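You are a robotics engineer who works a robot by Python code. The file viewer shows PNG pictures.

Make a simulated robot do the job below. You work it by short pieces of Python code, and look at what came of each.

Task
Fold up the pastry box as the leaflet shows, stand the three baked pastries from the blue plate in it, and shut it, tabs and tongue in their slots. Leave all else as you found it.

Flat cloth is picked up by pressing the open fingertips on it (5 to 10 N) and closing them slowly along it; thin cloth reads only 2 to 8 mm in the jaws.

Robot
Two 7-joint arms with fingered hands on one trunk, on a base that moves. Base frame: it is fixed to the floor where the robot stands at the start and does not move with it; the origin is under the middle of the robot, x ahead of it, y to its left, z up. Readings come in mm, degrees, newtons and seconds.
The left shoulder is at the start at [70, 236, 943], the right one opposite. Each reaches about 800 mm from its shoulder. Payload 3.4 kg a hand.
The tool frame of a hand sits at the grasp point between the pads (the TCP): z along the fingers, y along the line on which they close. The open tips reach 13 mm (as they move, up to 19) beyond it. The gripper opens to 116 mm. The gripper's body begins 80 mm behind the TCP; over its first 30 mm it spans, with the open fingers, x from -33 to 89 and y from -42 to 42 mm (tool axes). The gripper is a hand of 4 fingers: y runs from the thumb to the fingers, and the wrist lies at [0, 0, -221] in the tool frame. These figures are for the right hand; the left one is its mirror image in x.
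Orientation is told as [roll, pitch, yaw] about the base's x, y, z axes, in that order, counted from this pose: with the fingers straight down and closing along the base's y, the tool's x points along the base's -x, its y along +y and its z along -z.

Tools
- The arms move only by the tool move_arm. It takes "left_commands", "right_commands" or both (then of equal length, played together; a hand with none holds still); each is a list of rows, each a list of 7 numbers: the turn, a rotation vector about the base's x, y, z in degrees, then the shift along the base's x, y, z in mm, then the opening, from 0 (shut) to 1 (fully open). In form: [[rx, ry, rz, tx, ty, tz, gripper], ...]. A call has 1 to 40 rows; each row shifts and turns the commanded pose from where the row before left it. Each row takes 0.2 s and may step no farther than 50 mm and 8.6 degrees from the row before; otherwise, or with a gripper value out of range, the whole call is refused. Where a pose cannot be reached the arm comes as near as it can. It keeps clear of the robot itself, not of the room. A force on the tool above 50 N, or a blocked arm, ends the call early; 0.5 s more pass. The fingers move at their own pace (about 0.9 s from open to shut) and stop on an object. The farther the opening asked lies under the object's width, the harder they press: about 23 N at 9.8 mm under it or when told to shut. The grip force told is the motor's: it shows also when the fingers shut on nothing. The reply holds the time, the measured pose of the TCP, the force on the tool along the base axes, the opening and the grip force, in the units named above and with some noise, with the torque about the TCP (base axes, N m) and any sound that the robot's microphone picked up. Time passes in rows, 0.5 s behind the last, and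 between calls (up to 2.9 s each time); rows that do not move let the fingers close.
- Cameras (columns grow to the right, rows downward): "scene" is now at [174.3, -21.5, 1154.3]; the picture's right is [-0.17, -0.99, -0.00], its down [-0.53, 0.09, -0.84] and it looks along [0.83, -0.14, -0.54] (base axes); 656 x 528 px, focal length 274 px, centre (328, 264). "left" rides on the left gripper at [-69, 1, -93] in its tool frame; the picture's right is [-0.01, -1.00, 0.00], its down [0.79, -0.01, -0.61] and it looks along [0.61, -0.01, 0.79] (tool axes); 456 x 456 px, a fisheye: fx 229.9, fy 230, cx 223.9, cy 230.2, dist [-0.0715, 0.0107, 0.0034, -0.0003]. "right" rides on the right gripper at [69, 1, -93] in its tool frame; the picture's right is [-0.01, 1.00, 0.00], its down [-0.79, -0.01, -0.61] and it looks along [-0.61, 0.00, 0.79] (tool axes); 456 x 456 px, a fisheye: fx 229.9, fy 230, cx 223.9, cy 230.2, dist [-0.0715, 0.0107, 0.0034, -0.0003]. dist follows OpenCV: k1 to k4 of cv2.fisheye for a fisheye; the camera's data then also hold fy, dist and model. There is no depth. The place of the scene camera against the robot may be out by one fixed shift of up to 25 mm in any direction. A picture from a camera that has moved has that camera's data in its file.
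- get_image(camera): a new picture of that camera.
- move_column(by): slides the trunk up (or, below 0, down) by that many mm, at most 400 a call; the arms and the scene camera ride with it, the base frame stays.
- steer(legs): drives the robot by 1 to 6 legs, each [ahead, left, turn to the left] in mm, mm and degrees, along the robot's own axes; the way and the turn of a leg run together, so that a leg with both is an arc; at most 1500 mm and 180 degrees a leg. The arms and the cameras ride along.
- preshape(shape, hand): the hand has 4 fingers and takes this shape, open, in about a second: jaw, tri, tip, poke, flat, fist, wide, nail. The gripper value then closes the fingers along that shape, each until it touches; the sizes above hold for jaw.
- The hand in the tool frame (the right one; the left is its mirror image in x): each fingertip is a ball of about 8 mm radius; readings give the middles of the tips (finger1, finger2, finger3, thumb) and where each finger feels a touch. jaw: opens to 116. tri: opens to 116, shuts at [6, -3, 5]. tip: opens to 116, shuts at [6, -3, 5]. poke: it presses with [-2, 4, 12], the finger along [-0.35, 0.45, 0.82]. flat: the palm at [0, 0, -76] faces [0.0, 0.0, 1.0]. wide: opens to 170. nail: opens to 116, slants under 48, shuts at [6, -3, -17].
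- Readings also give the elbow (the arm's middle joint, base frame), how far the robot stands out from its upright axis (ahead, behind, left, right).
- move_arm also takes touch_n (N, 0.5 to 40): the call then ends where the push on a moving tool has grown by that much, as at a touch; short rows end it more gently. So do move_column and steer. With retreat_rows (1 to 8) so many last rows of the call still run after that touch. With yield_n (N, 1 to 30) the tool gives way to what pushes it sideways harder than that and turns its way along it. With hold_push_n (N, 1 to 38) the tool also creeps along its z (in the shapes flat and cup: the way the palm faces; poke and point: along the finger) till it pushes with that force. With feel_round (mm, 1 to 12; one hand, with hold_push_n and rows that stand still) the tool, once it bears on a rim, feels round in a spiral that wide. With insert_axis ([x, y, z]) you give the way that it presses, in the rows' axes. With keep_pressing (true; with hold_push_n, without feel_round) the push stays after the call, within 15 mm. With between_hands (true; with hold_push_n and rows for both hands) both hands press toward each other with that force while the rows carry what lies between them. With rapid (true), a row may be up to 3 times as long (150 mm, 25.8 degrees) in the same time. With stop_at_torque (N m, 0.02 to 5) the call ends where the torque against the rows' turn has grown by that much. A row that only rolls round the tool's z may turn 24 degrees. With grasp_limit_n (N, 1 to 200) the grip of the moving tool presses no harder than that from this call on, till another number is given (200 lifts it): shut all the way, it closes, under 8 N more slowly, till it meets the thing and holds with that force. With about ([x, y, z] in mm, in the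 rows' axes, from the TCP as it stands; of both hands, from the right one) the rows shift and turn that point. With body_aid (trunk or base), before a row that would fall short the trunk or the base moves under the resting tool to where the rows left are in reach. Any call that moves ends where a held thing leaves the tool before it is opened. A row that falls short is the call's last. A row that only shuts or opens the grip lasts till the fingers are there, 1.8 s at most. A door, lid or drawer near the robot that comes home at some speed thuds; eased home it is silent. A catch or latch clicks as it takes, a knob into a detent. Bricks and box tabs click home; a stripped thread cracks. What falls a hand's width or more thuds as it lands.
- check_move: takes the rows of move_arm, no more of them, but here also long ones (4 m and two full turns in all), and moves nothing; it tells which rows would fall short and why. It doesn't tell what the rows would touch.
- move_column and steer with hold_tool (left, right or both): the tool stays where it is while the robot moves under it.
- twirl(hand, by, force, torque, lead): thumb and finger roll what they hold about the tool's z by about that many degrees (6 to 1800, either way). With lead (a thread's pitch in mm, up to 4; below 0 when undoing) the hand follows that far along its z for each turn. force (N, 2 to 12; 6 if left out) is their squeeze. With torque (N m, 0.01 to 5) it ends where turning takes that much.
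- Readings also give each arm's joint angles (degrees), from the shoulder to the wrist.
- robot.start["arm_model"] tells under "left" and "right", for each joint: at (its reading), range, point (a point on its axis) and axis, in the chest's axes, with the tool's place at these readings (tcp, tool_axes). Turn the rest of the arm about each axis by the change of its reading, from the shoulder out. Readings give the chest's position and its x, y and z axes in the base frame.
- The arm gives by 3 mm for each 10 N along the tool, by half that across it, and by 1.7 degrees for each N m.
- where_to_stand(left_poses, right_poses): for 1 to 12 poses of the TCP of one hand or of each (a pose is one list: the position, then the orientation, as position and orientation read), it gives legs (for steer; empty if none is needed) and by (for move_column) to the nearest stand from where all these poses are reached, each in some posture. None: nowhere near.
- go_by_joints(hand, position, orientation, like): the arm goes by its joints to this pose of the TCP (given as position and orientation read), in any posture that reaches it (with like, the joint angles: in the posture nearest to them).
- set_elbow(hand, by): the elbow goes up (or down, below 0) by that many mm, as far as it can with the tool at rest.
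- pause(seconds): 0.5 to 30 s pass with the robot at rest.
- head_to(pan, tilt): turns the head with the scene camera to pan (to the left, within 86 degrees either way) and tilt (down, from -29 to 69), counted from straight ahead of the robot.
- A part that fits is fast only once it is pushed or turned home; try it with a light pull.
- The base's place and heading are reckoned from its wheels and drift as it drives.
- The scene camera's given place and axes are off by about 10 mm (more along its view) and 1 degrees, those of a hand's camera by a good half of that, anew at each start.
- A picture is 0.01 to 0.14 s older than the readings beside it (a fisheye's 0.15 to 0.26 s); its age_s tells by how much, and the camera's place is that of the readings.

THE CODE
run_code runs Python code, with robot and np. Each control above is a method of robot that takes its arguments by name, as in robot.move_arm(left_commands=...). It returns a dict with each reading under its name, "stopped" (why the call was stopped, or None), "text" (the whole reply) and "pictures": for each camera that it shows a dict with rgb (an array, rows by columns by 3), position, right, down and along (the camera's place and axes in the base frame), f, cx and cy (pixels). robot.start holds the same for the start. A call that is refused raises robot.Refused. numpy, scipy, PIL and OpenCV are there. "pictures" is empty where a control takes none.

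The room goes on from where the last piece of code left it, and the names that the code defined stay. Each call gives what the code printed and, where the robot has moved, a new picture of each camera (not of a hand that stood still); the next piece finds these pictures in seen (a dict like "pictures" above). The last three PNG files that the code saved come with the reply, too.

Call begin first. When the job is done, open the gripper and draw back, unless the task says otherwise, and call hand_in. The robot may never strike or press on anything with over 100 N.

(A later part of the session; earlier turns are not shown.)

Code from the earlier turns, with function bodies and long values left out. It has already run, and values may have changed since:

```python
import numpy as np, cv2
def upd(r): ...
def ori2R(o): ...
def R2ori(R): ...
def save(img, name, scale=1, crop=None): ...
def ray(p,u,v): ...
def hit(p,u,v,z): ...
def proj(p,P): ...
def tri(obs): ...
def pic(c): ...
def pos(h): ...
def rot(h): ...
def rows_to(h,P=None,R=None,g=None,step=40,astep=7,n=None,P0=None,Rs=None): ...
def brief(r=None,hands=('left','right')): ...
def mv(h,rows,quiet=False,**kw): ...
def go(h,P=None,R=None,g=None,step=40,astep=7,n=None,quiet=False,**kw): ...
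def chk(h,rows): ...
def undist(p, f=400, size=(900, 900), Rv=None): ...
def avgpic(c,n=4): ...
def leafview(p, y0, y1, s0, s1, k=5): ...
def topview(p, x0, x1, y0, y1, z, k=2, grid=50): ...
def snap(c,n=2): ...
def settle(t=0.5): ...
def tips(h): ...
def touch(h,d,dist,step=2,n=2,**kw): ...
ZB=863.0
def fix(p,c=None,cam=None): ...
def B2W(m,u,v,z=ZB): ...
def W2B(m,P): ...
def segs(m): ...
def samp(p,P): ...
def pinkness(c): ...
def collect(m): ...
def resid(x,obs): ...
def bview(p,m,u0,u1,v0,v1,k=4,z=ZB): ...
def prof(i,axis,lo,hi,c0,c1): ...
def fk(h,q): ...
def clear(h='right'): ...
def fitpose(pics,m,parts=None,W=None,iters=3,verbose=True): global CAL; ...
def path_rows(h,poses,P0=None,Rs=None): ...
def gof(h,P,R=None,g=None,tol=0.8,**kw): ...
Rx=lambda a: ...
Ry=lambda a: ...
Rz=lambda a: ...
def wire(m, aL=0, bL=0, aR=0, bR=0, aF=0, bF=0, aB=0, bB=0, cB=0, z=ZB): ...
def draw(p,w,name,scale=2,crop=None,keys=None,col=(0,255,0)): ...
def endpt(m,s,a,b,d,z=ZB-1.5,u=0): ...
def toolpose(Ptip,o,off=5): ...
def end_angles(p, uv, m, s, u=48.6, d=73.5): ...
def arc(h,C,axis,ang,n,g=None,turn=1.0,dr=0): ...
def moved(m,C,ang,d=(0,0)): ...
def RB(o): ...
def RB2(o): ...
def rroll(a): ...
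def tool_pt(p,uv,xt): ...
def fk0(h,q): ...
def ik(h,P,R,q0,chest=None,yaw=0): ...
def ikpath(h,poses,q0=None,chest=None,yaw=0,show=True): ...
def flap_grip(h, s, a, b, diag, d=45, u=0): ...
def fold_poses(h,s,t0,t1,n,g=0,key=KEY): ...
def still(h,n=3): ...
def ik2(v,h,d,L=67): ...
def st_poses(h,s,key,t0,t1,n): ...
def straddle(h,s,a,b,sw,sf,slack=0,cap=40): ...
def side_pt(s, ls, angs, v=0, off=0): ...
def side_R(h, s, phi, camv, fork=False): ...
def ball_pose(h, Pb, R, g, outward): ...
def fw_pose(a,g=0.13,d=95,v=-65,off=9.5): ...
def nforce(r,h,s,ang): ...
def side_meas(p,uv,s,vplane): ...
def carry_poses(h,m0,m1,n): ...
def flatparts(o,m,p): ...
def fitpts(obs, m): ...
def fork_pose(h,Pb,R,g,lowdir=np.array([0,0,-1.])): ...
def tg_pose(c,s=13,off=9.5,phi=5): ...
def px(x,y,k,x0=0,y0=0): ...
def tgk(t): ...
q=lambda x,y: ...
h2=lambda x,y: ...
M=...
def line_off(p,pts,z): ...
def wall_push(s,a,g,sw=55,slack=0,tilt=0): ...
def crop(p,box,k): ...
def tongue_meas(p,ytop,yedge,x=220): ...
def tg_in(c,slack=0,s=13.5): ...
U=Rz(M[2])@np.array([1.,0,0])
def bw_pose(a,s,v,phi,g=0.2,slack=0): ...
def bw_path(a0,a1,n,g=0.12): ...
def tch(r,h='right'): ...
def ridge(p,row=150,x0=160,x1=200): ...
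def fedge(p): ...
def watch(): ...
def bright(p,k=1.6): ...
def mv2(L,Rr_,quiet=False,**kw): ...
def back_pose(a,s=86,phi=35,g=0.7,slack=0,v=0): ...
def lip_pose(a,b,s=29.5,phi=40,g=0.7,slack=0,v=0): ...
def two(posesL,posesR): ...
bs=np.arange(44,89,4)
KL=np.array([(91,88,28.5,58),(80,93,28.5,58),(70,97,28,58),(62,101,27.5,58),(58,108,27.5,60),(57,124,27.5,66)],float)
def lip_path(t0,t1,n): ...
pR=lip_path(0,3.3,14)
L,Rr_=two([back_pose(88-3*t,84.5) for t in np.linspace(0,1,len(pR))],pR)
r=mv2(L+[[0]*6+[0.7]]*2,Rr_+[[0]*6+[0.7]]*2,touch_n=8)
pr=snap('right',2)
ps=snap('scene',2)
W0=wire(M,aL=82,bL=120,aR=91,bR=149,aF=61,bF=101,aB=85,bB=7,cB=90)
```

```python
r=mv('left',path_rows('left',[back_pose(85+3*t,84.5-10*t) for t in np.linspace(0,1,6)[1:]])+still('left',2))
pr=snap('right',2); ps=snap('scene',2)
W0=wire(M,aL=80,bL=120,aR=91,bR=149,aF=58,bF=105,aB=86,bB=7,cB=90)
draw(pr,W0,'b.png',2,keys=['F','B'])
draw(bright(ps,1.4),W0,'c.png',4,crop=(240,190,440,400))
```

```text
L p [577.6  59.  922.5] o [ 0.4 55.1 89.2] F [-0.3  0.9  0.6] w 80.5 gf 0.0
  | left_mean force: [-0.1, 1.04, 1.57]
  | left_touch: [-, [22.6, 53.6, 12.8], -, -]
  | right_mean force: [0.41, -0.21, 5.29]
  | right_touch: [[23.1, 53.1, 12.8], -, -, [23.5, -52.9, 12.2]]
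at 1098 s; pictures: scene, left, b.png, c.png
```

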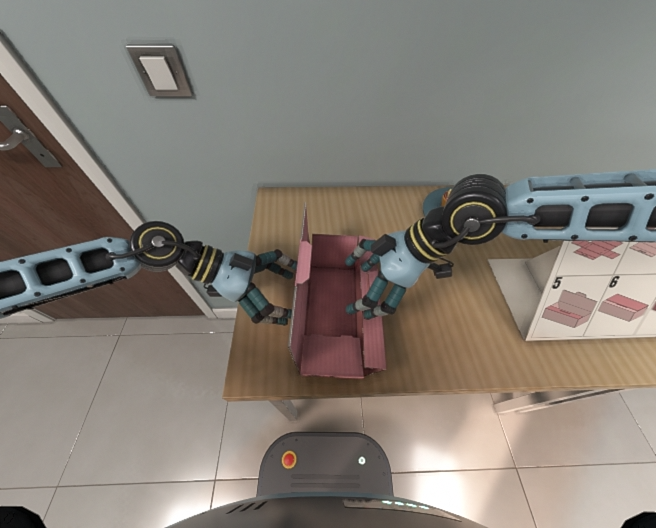

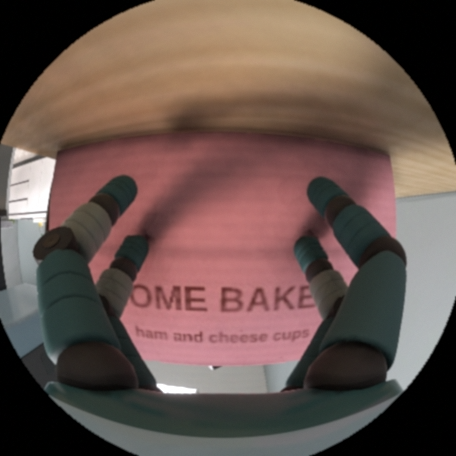

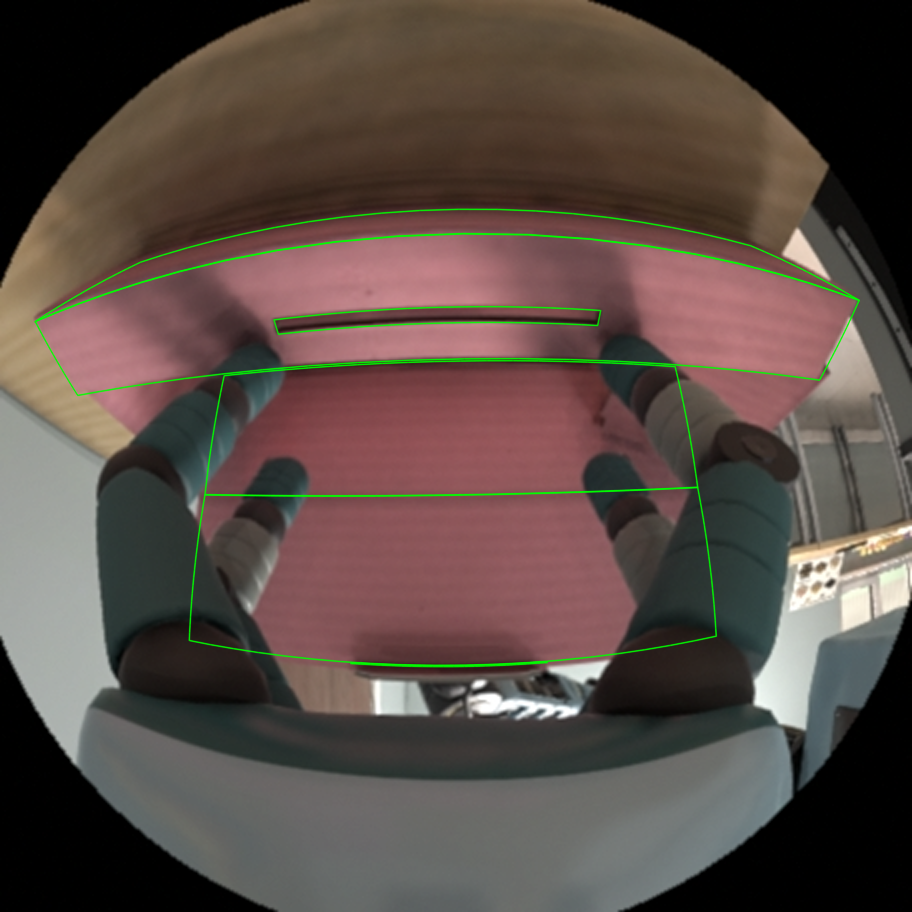

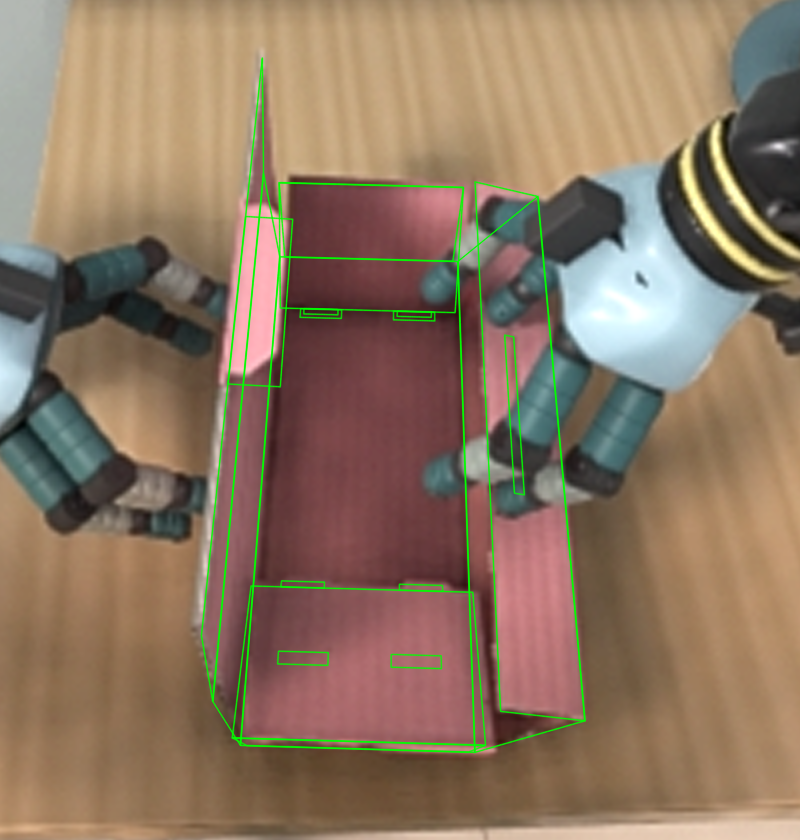

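```python
r=mv('left',path_rows('left',[back_pose(88,74.5-4*t) for t in (0.5,1)]),quiet=True)
KL=np.array([(60.8,103,27.5,58.6),(59,110,27.5,60),(58.5,117,27.5,63),(58.5,126,27.5,67)],float)
r=mv('right',path_rows('right',lip_path(0,3,10))+still('right',3),touch_n=6)
print(r.get('heard'))
pr=snap('right',2); ps=snap('scene',2)
W0=wire(M,aL=80,bL=120,aR=91,bR=149,aF=56,bF=126,aB=88,bB=5,cB=90)
draw(pr,W0,'b.png',2,keys=['F','B'])
draw(bright(ps,1.4),W0,'c.png',4,crop=(240,190,440,400))
```

```text
R p [575.9 -72.2 951.7] o [ -0.1 -29.7  88.9] F [-1.1 -0.1  2.8] w 81.6 gf 0.0
  STOPPED: stopped in row 5 (right hand): the force on the tool changed by as much as was asked; the commanded pose now lies on the row's line, as far along as the tool got
  | left_touch: [-, [22.9, 54.0, 12.0], -, -]
  | right_touch: [[23.4, 52.9, 12.9], -, -, [23.9, -54.2, 11.5]]
  | stopped in row 5 (right hand): the force on the tool changed by as much as was asked; the commanded pose now lies on the row's line, as far along as the tool got
None
at 1100 s; pictures: scene, left, b.png, c.png
```

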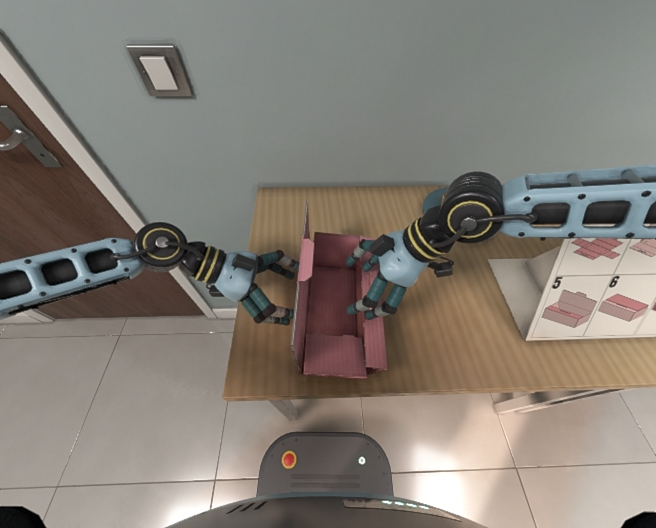

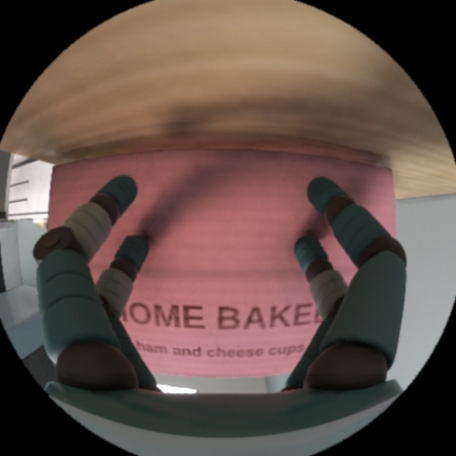

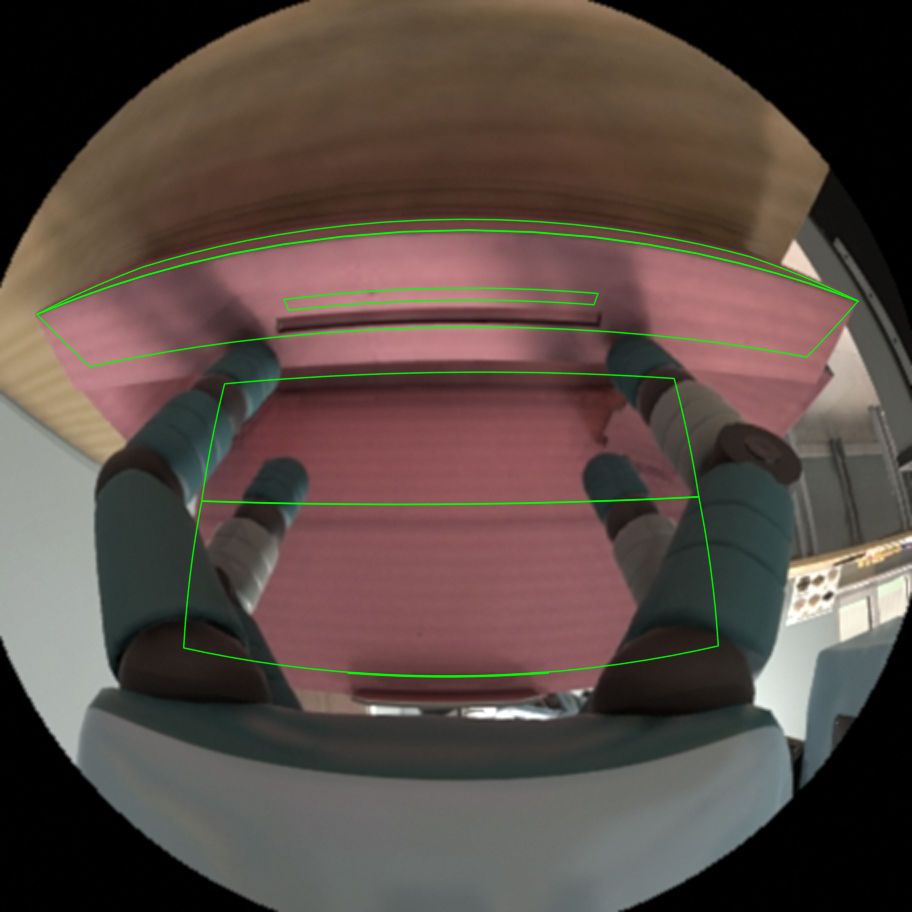

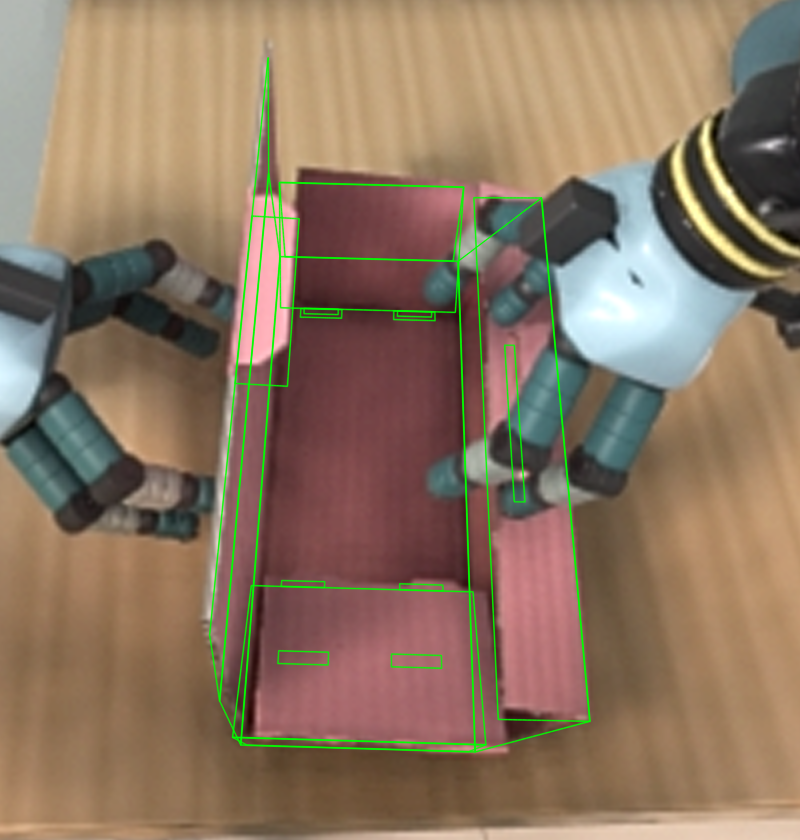

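```python
KL=np.array([(59,106,27.5,60),(61,100,27.5,59),(70,95,27.5,58),(72,92,27.5,58)],float)
pR=lip_path(0,3,9)
L,Rr_=two([back_pose(88-4*t,70.5+6*t) for t in np.linspace(0,1,len(pR))],pR)
r=mv2(L,Rr_,quiet=True); print(r.get('heard'))
r=mv('left',path_rows('left',[back_pose(a,77) for a in np.arange(81,57,-4)])+[[0,0,0,*(U*10),0.7]]*2,quiet=True); print(r.get('heard'))
r=mv('right',path_rows('right',[lip_pose(72,b,27.5,58) for b in (86,80,74,68,60)])+[[0,0,0,*(-U*5+[0,0,8]),0.7]]*3); print(r.get('heard'))
settle(1.5)
pr=snap('right',2); ps=snap('scene',3); pl=snap('left',2)
W0=wire(M,aL=80,bL=120,aR=91,bR=149,aF=68,bF=82,aB=68,bB=5,cB=90)
draw(pr,W0,'b.png',2,keys=['F','B'])
draw(pl,W0,'a.png',2,keys=['B'])
draw(bright(ps,1.4),W0,'c.png',4,crop=(240,190,440,400))
```

```text
None
None
R p [575.6 -84.7 995.1] o [  0.2 -32.1  88.9] F [-0.7  0.   0.3] w 82.2 gf 0.1
None
at 1108 s; pictures: scene, right, left, b.png, a.png, c.png
```

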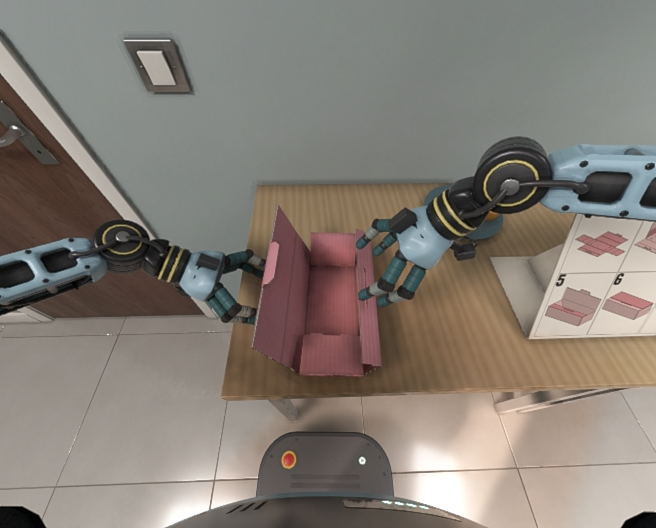

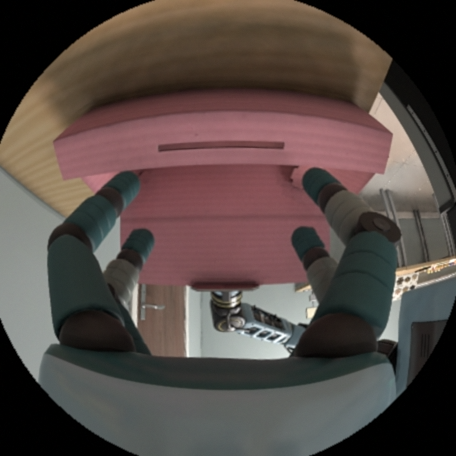

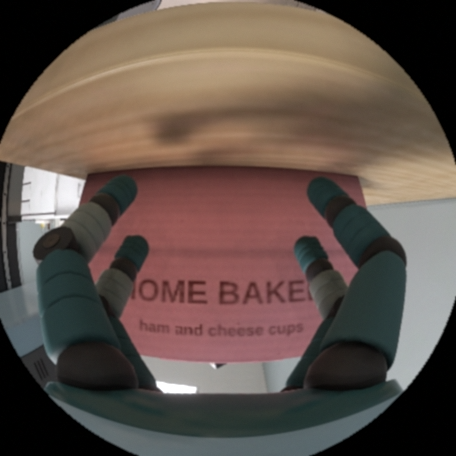

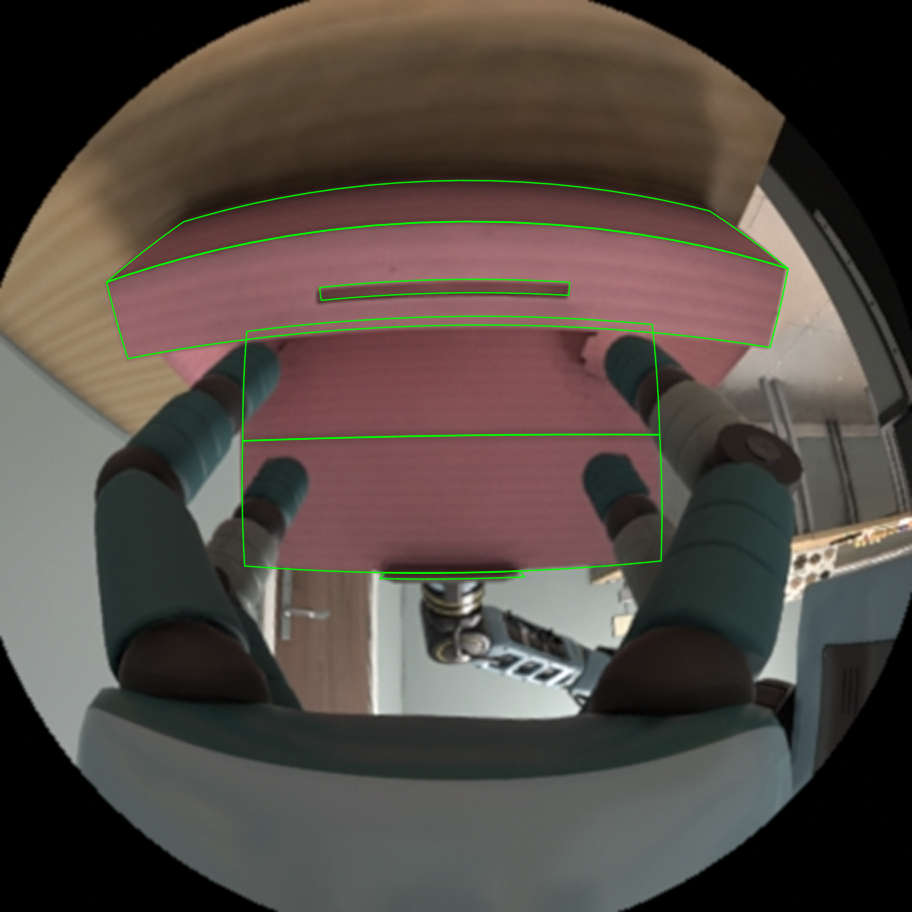

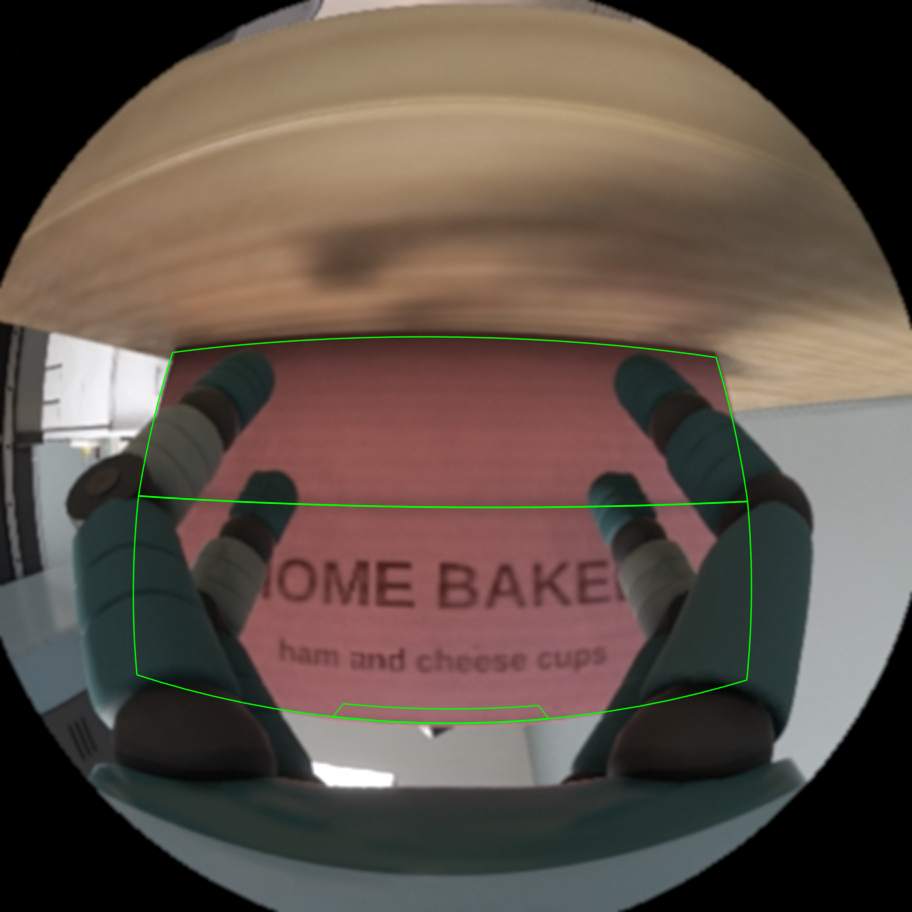

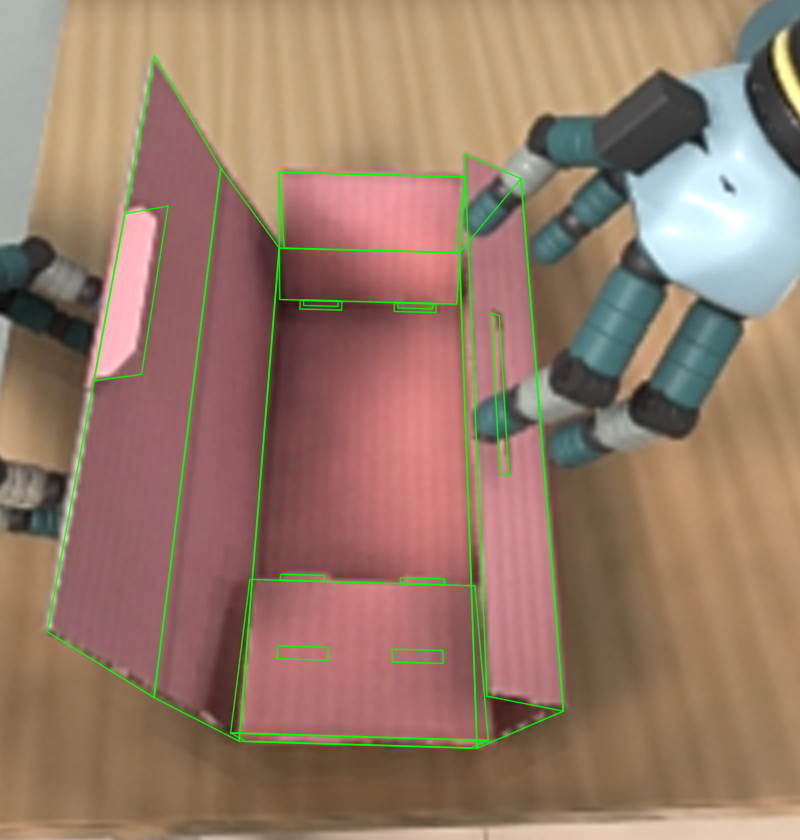

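```python
Rp=side_R('left',1,73,-1)
Pp=side_pt(1,[73,66],[68,5],85,0)-5*Rp[:,2]
posesL=[(pos('left')+U*30+[0,0,40],rot('left'),0.4),(B2W(M,190,60,ZB+180),Rz(-45)@side_R('left',1,62,-1,fork=True),0.4),(Pp-Rp[:,2]*55,Rp,0.35)]
rows=path_rows('left',posesL); chk('left',rows)
r=mv('left',rows); settle()
pl=snap('left',3)
draw(pl,W0,'a.png',2,keys=['B'])
```

```text
every row is in reach
left fingertips at the last pose, as now bent (base frame): [[515.0, 139.0, 1032.0], [477.0, 141.0, 1031.0], [475.0, 48.0, 1060.0], [512.0, 47.0, 1061.0]]
L p [ 494.8   94.6 1050.2] o [-17.   -0.4  -1.5] F [-0.2  0.4  0.3] w 41.8 gf 0.1
at 1113 s; pictures: scene, left, a.png
```

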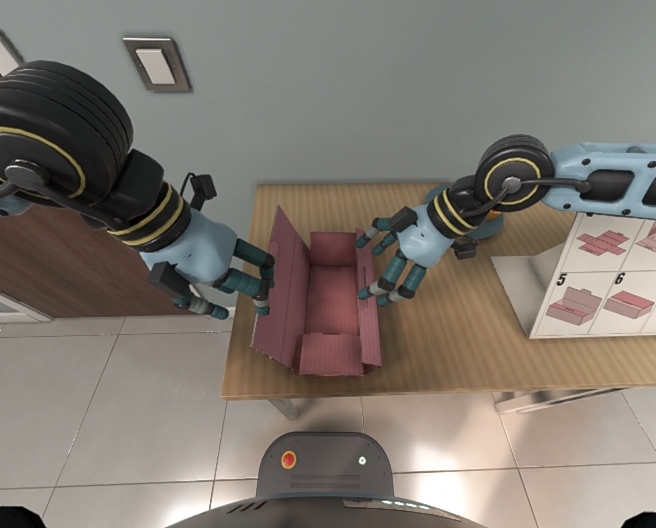

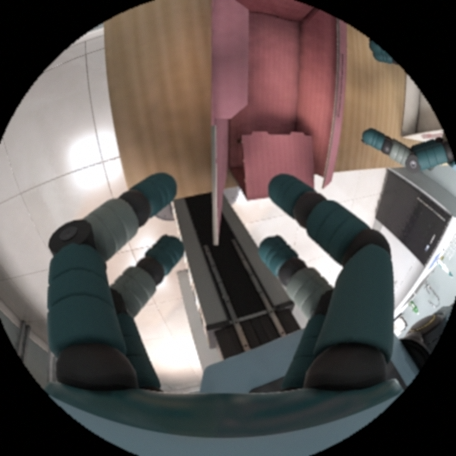

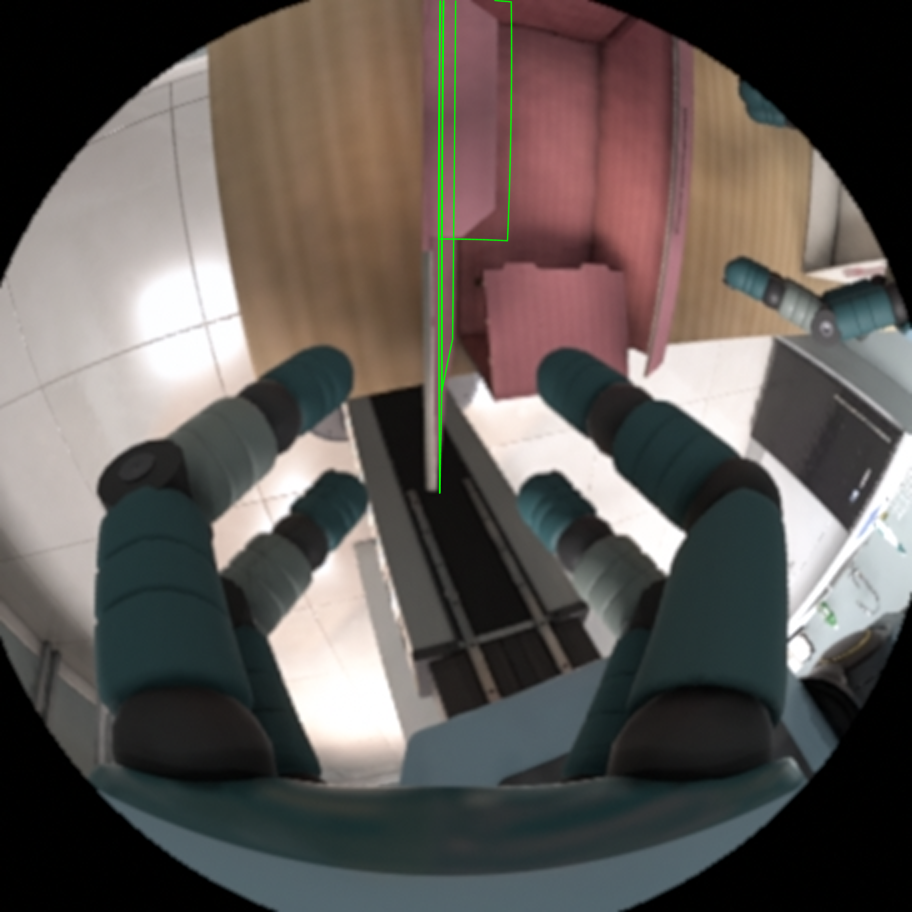

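```python
Pp2=Pp+U*2.7
r=gof('left',Pp2,Rp,0.3,step=12)
r=mv('left',[[0,0,0,0,0,0,x] for x in (0.2,0.12,0.06,0.0,0,0,0,0)],grasp_limit_n=7); print(r.get('heard'))
KL=np.array([(68,70,28.5,58),(68,84,28.5,58),(62,97,28.5,58),(55.5,105,28.5,58)],float)
r=mv('right',path_rows('right',[lip_pose(68,62,28.5,58)]+lip_path(0,3,14))+still('right',3))
print(r.get('heard'))
pr=snap('right',2); ps=snap('scene',2)
W0=wire(M,aL=80,bL=120,aR=91,bR=149,aF=55,bF=104,aB=67,bB=5,cB=90)
draw(pr,W0,'b.png',2,keys=['F','B'])
draw(bright(ps,1.4),W0,'c.png',4,crop=(240,190,440,400))
```

```text
L p [492.6  83.2 997.5] o [-17.4   0.4  -1.4] F [0.6 0.  0.7] w 33.6 gf 0.1
L p [492.5  83.3 997.5] o [-17.4   0.4  -1.4] F [-0.5  0.7  0.4] w 2.6 gf 7.2
  | left_mean force: [-0.08, 0.04, 0.07]
  | left_touch: [[-19.1, 2.1, 3.7], [17.0, 0.9, 3.5], [19.3, -2.4, 4.2], [-17.9, -1.4, 3.5]]
  | right_mean force: [0.19, 0.07, -0.06]
None
R p [576.  -77.2 950.7] o [  0.2 -31.9  88.3] F [-1.2  0.1  5.5] w 82.2 gf 0.0
  | left_mean force: [0.13, 0.12, 0.02]
  | left_touch: [[-19.6, 1.8, 4.4], [18.1, 0.7, 3.3], [19.4, -2.1, 4.1], [-18.0, -0.9, 4.5]]
  | right_mean force: [-0.13, -0.94, 5.36]
  | right_touch: [[23.0, 54.2, 12.5], -, -, -]
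None
at 1123 s; pictures: scene, right, left, b.png, c.png
```

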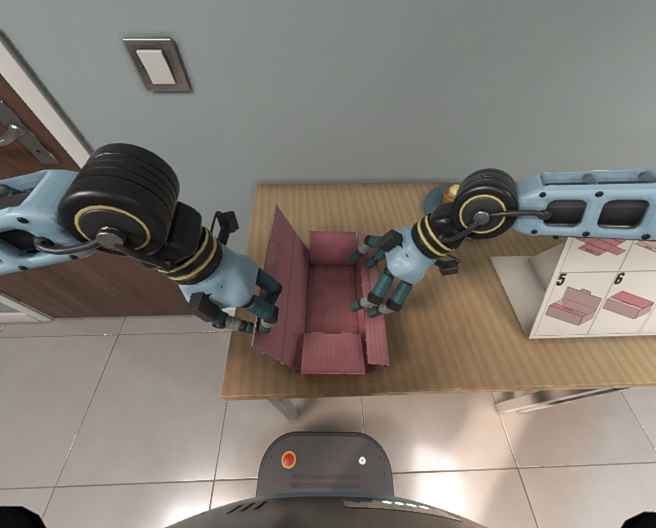

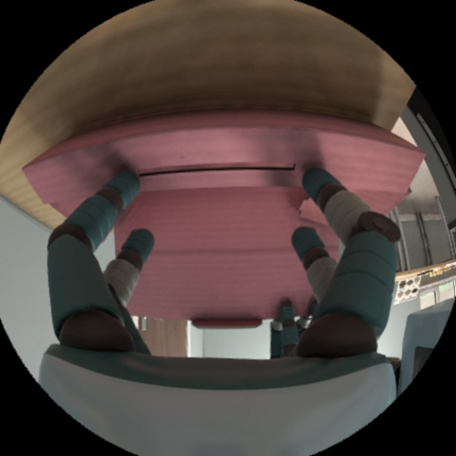

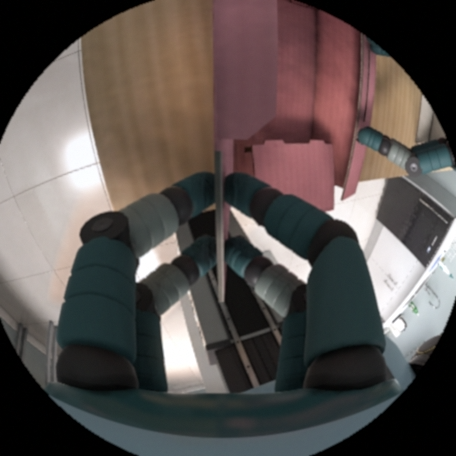

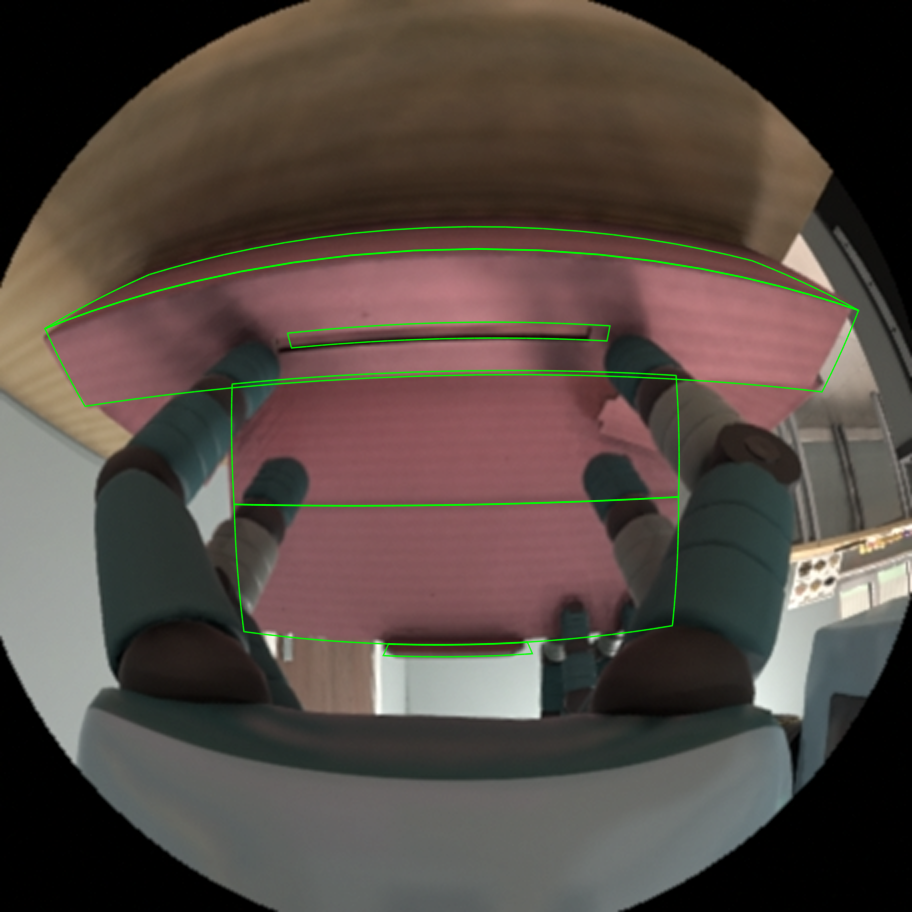

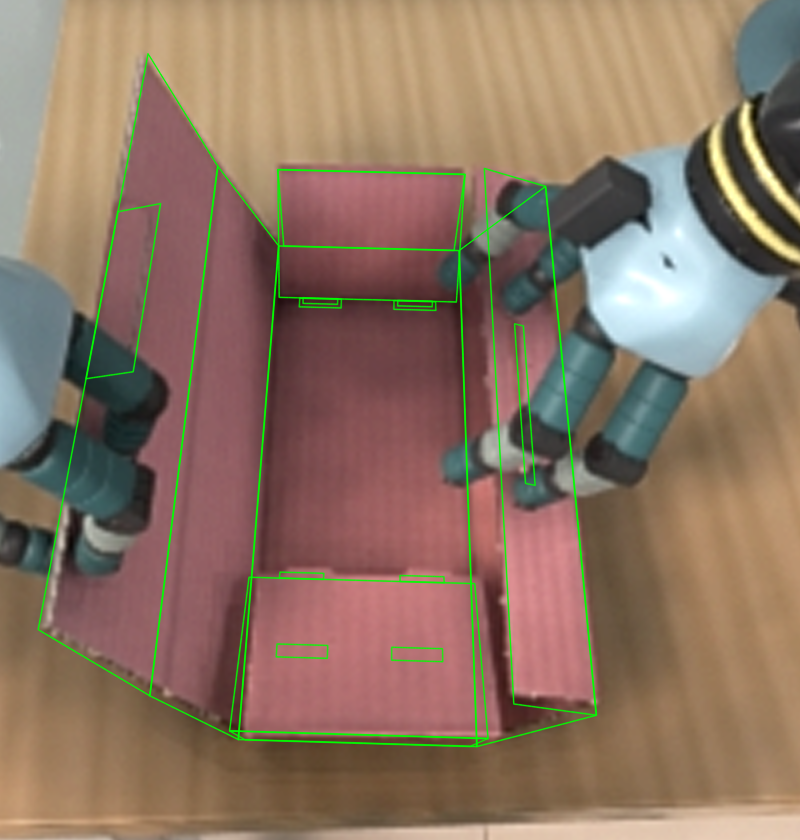

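```python
r=mv('left',[[0,0,0,*(Rp[:,2]*0.5),0]]*2+still('left',2),quiet=True); print(r['left_mean force'],r['right_mean force'])
KL=np.array([(55.5,105,28.5,58),(53,109,28.5,58),(52.5,117,28.5,62),(53,126,28.5,66)],float)
r=mv('right',path_rows('right',lip_path(0,3,11))+still('right',3),touch_n=5)
print(r.get('heard'))
pr=snap('right',2); ps=snap('scene',2)
W0=wire(M,aL=80,bL=120,aR=91,bR=149,aF=53,bF=123,aB=67,bB=5,cB=90)
draw(pr,W0,'b.png',2,keys=['F','B'])
draw(bright(ps,1.4),W0,'c.png',4,crop=(240,190,440,400))
```

```text
[1.06, 0.13, 0.89] [-0.78, -0.37, 4.0]
R p [574.6 -70.7 941.4] o [ -0.2 -24.   89.3] F [-0.5 -1.4  8.3] w 82.7 gf 0.0
  | left_mean force: [1.48, 0.68, 0.85]
  | left_touch: [[-19.1, 2.0, 2.6], [17.7, 1.5, 4.2], [19.4, -2.6, 4.6], [-18.0, -1.2, 3.3]]
  | right_mean force: [-0.73, -1.37, 8.48]
  | right_touch: [[23.6, 54.2, 12.1], -, -, [22.0, -53.9, 13.3]]
None
at 1127 s; pictures: scene, right, b.png, c.png
```

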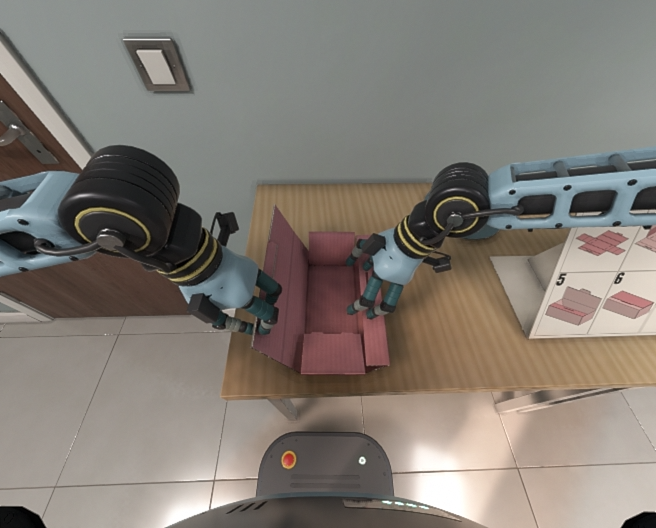

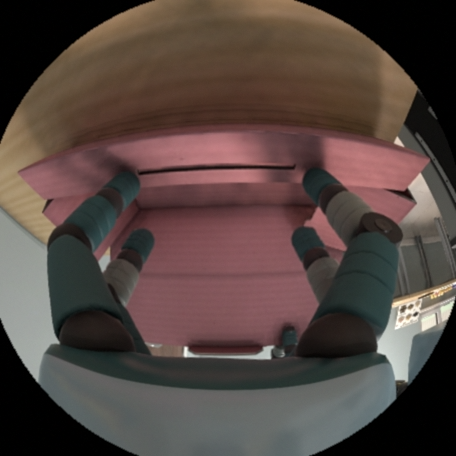

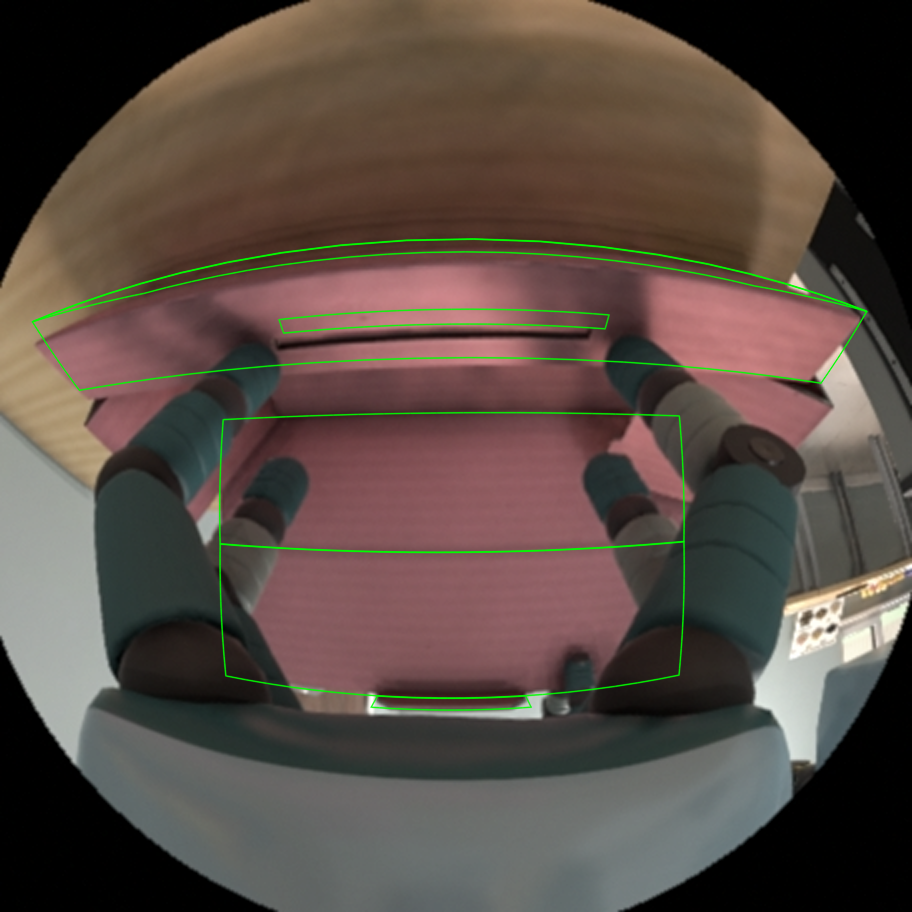

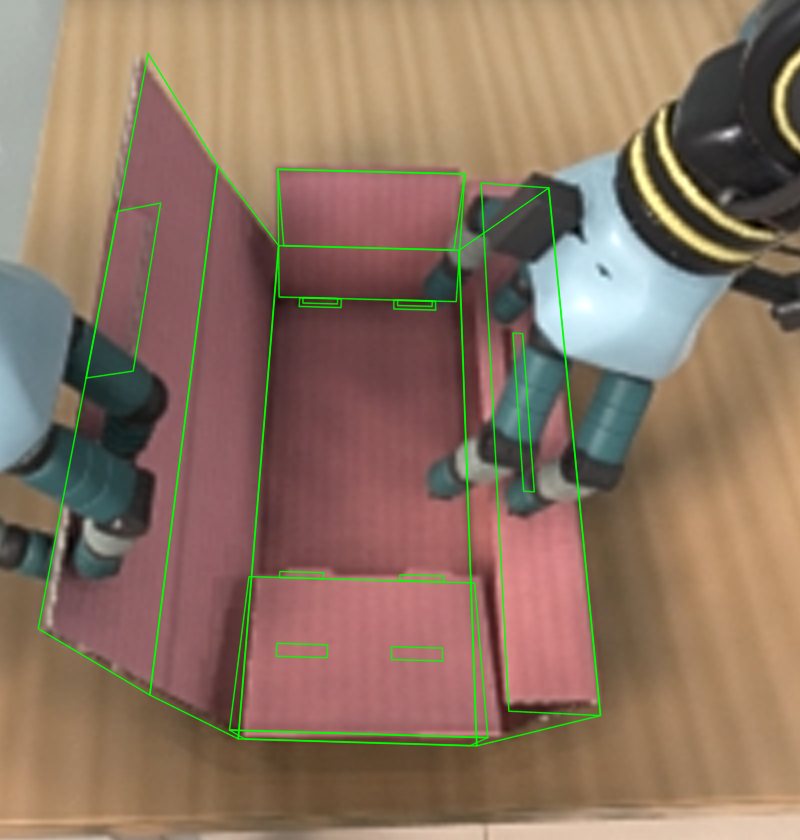

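```python
r=settle(6); print(r['right_mean force'])
KL=np.array([(53,126,28.5,66),(52.5,117,28.5,62),(53,109,28.5,58),(55.5,100,28.5,58),(60,90,28.5,58),(62,78,28.5,58),(62,62,28.5,58)],float)
r=mv('right',path_rows('right',lip_path(0,6,18))+[[0,0,0,*(-U*4+[0,0,6]),0.7]]*2); print(r.get('heard'))
r=mv('left',[[0,0,0,0,0,0,x] for x in (0.08,0.16,0.25,0.35,0.35)],quiet=True)
r=go('left',pos('left')-Rp[:,2]*60,step=15,quiet=True)
settle(1)
pr=snap('right',3); ps=snap('scene',3); pl=snap('left',2)
M[:3]=[580,-21.8,89.8]
W0=wire(M,aL=80,bL=120,aR=91,bR=149,aF=62,bF=95,aB=67,bB=5,cB=90)
draw(pr,W0,'b.png',2,keys=['F','B'])
draw(pl,W0,'a.png',2)
draw(bright(ps,1.4),W0,'c.png',4,crop=(240,190,440,400))
```

```text
[-0.18, -1.1, 6.72]
R p [575.  -91.3 975.9] o [ -0.1 -32.2  88.4] F [ 0.1 -0.4 -0.7] w 80.7 gf 0.1
  | left_touch: [[-19.0, 2.3, 3.1], [19.4, 0.4, 4.9], [18.7, -2.1, 3.7], [-18.0, -1.0, 5.2]]
None
at 1143 s; pictures: scene, right, left, b.png, a.png, c.png
```

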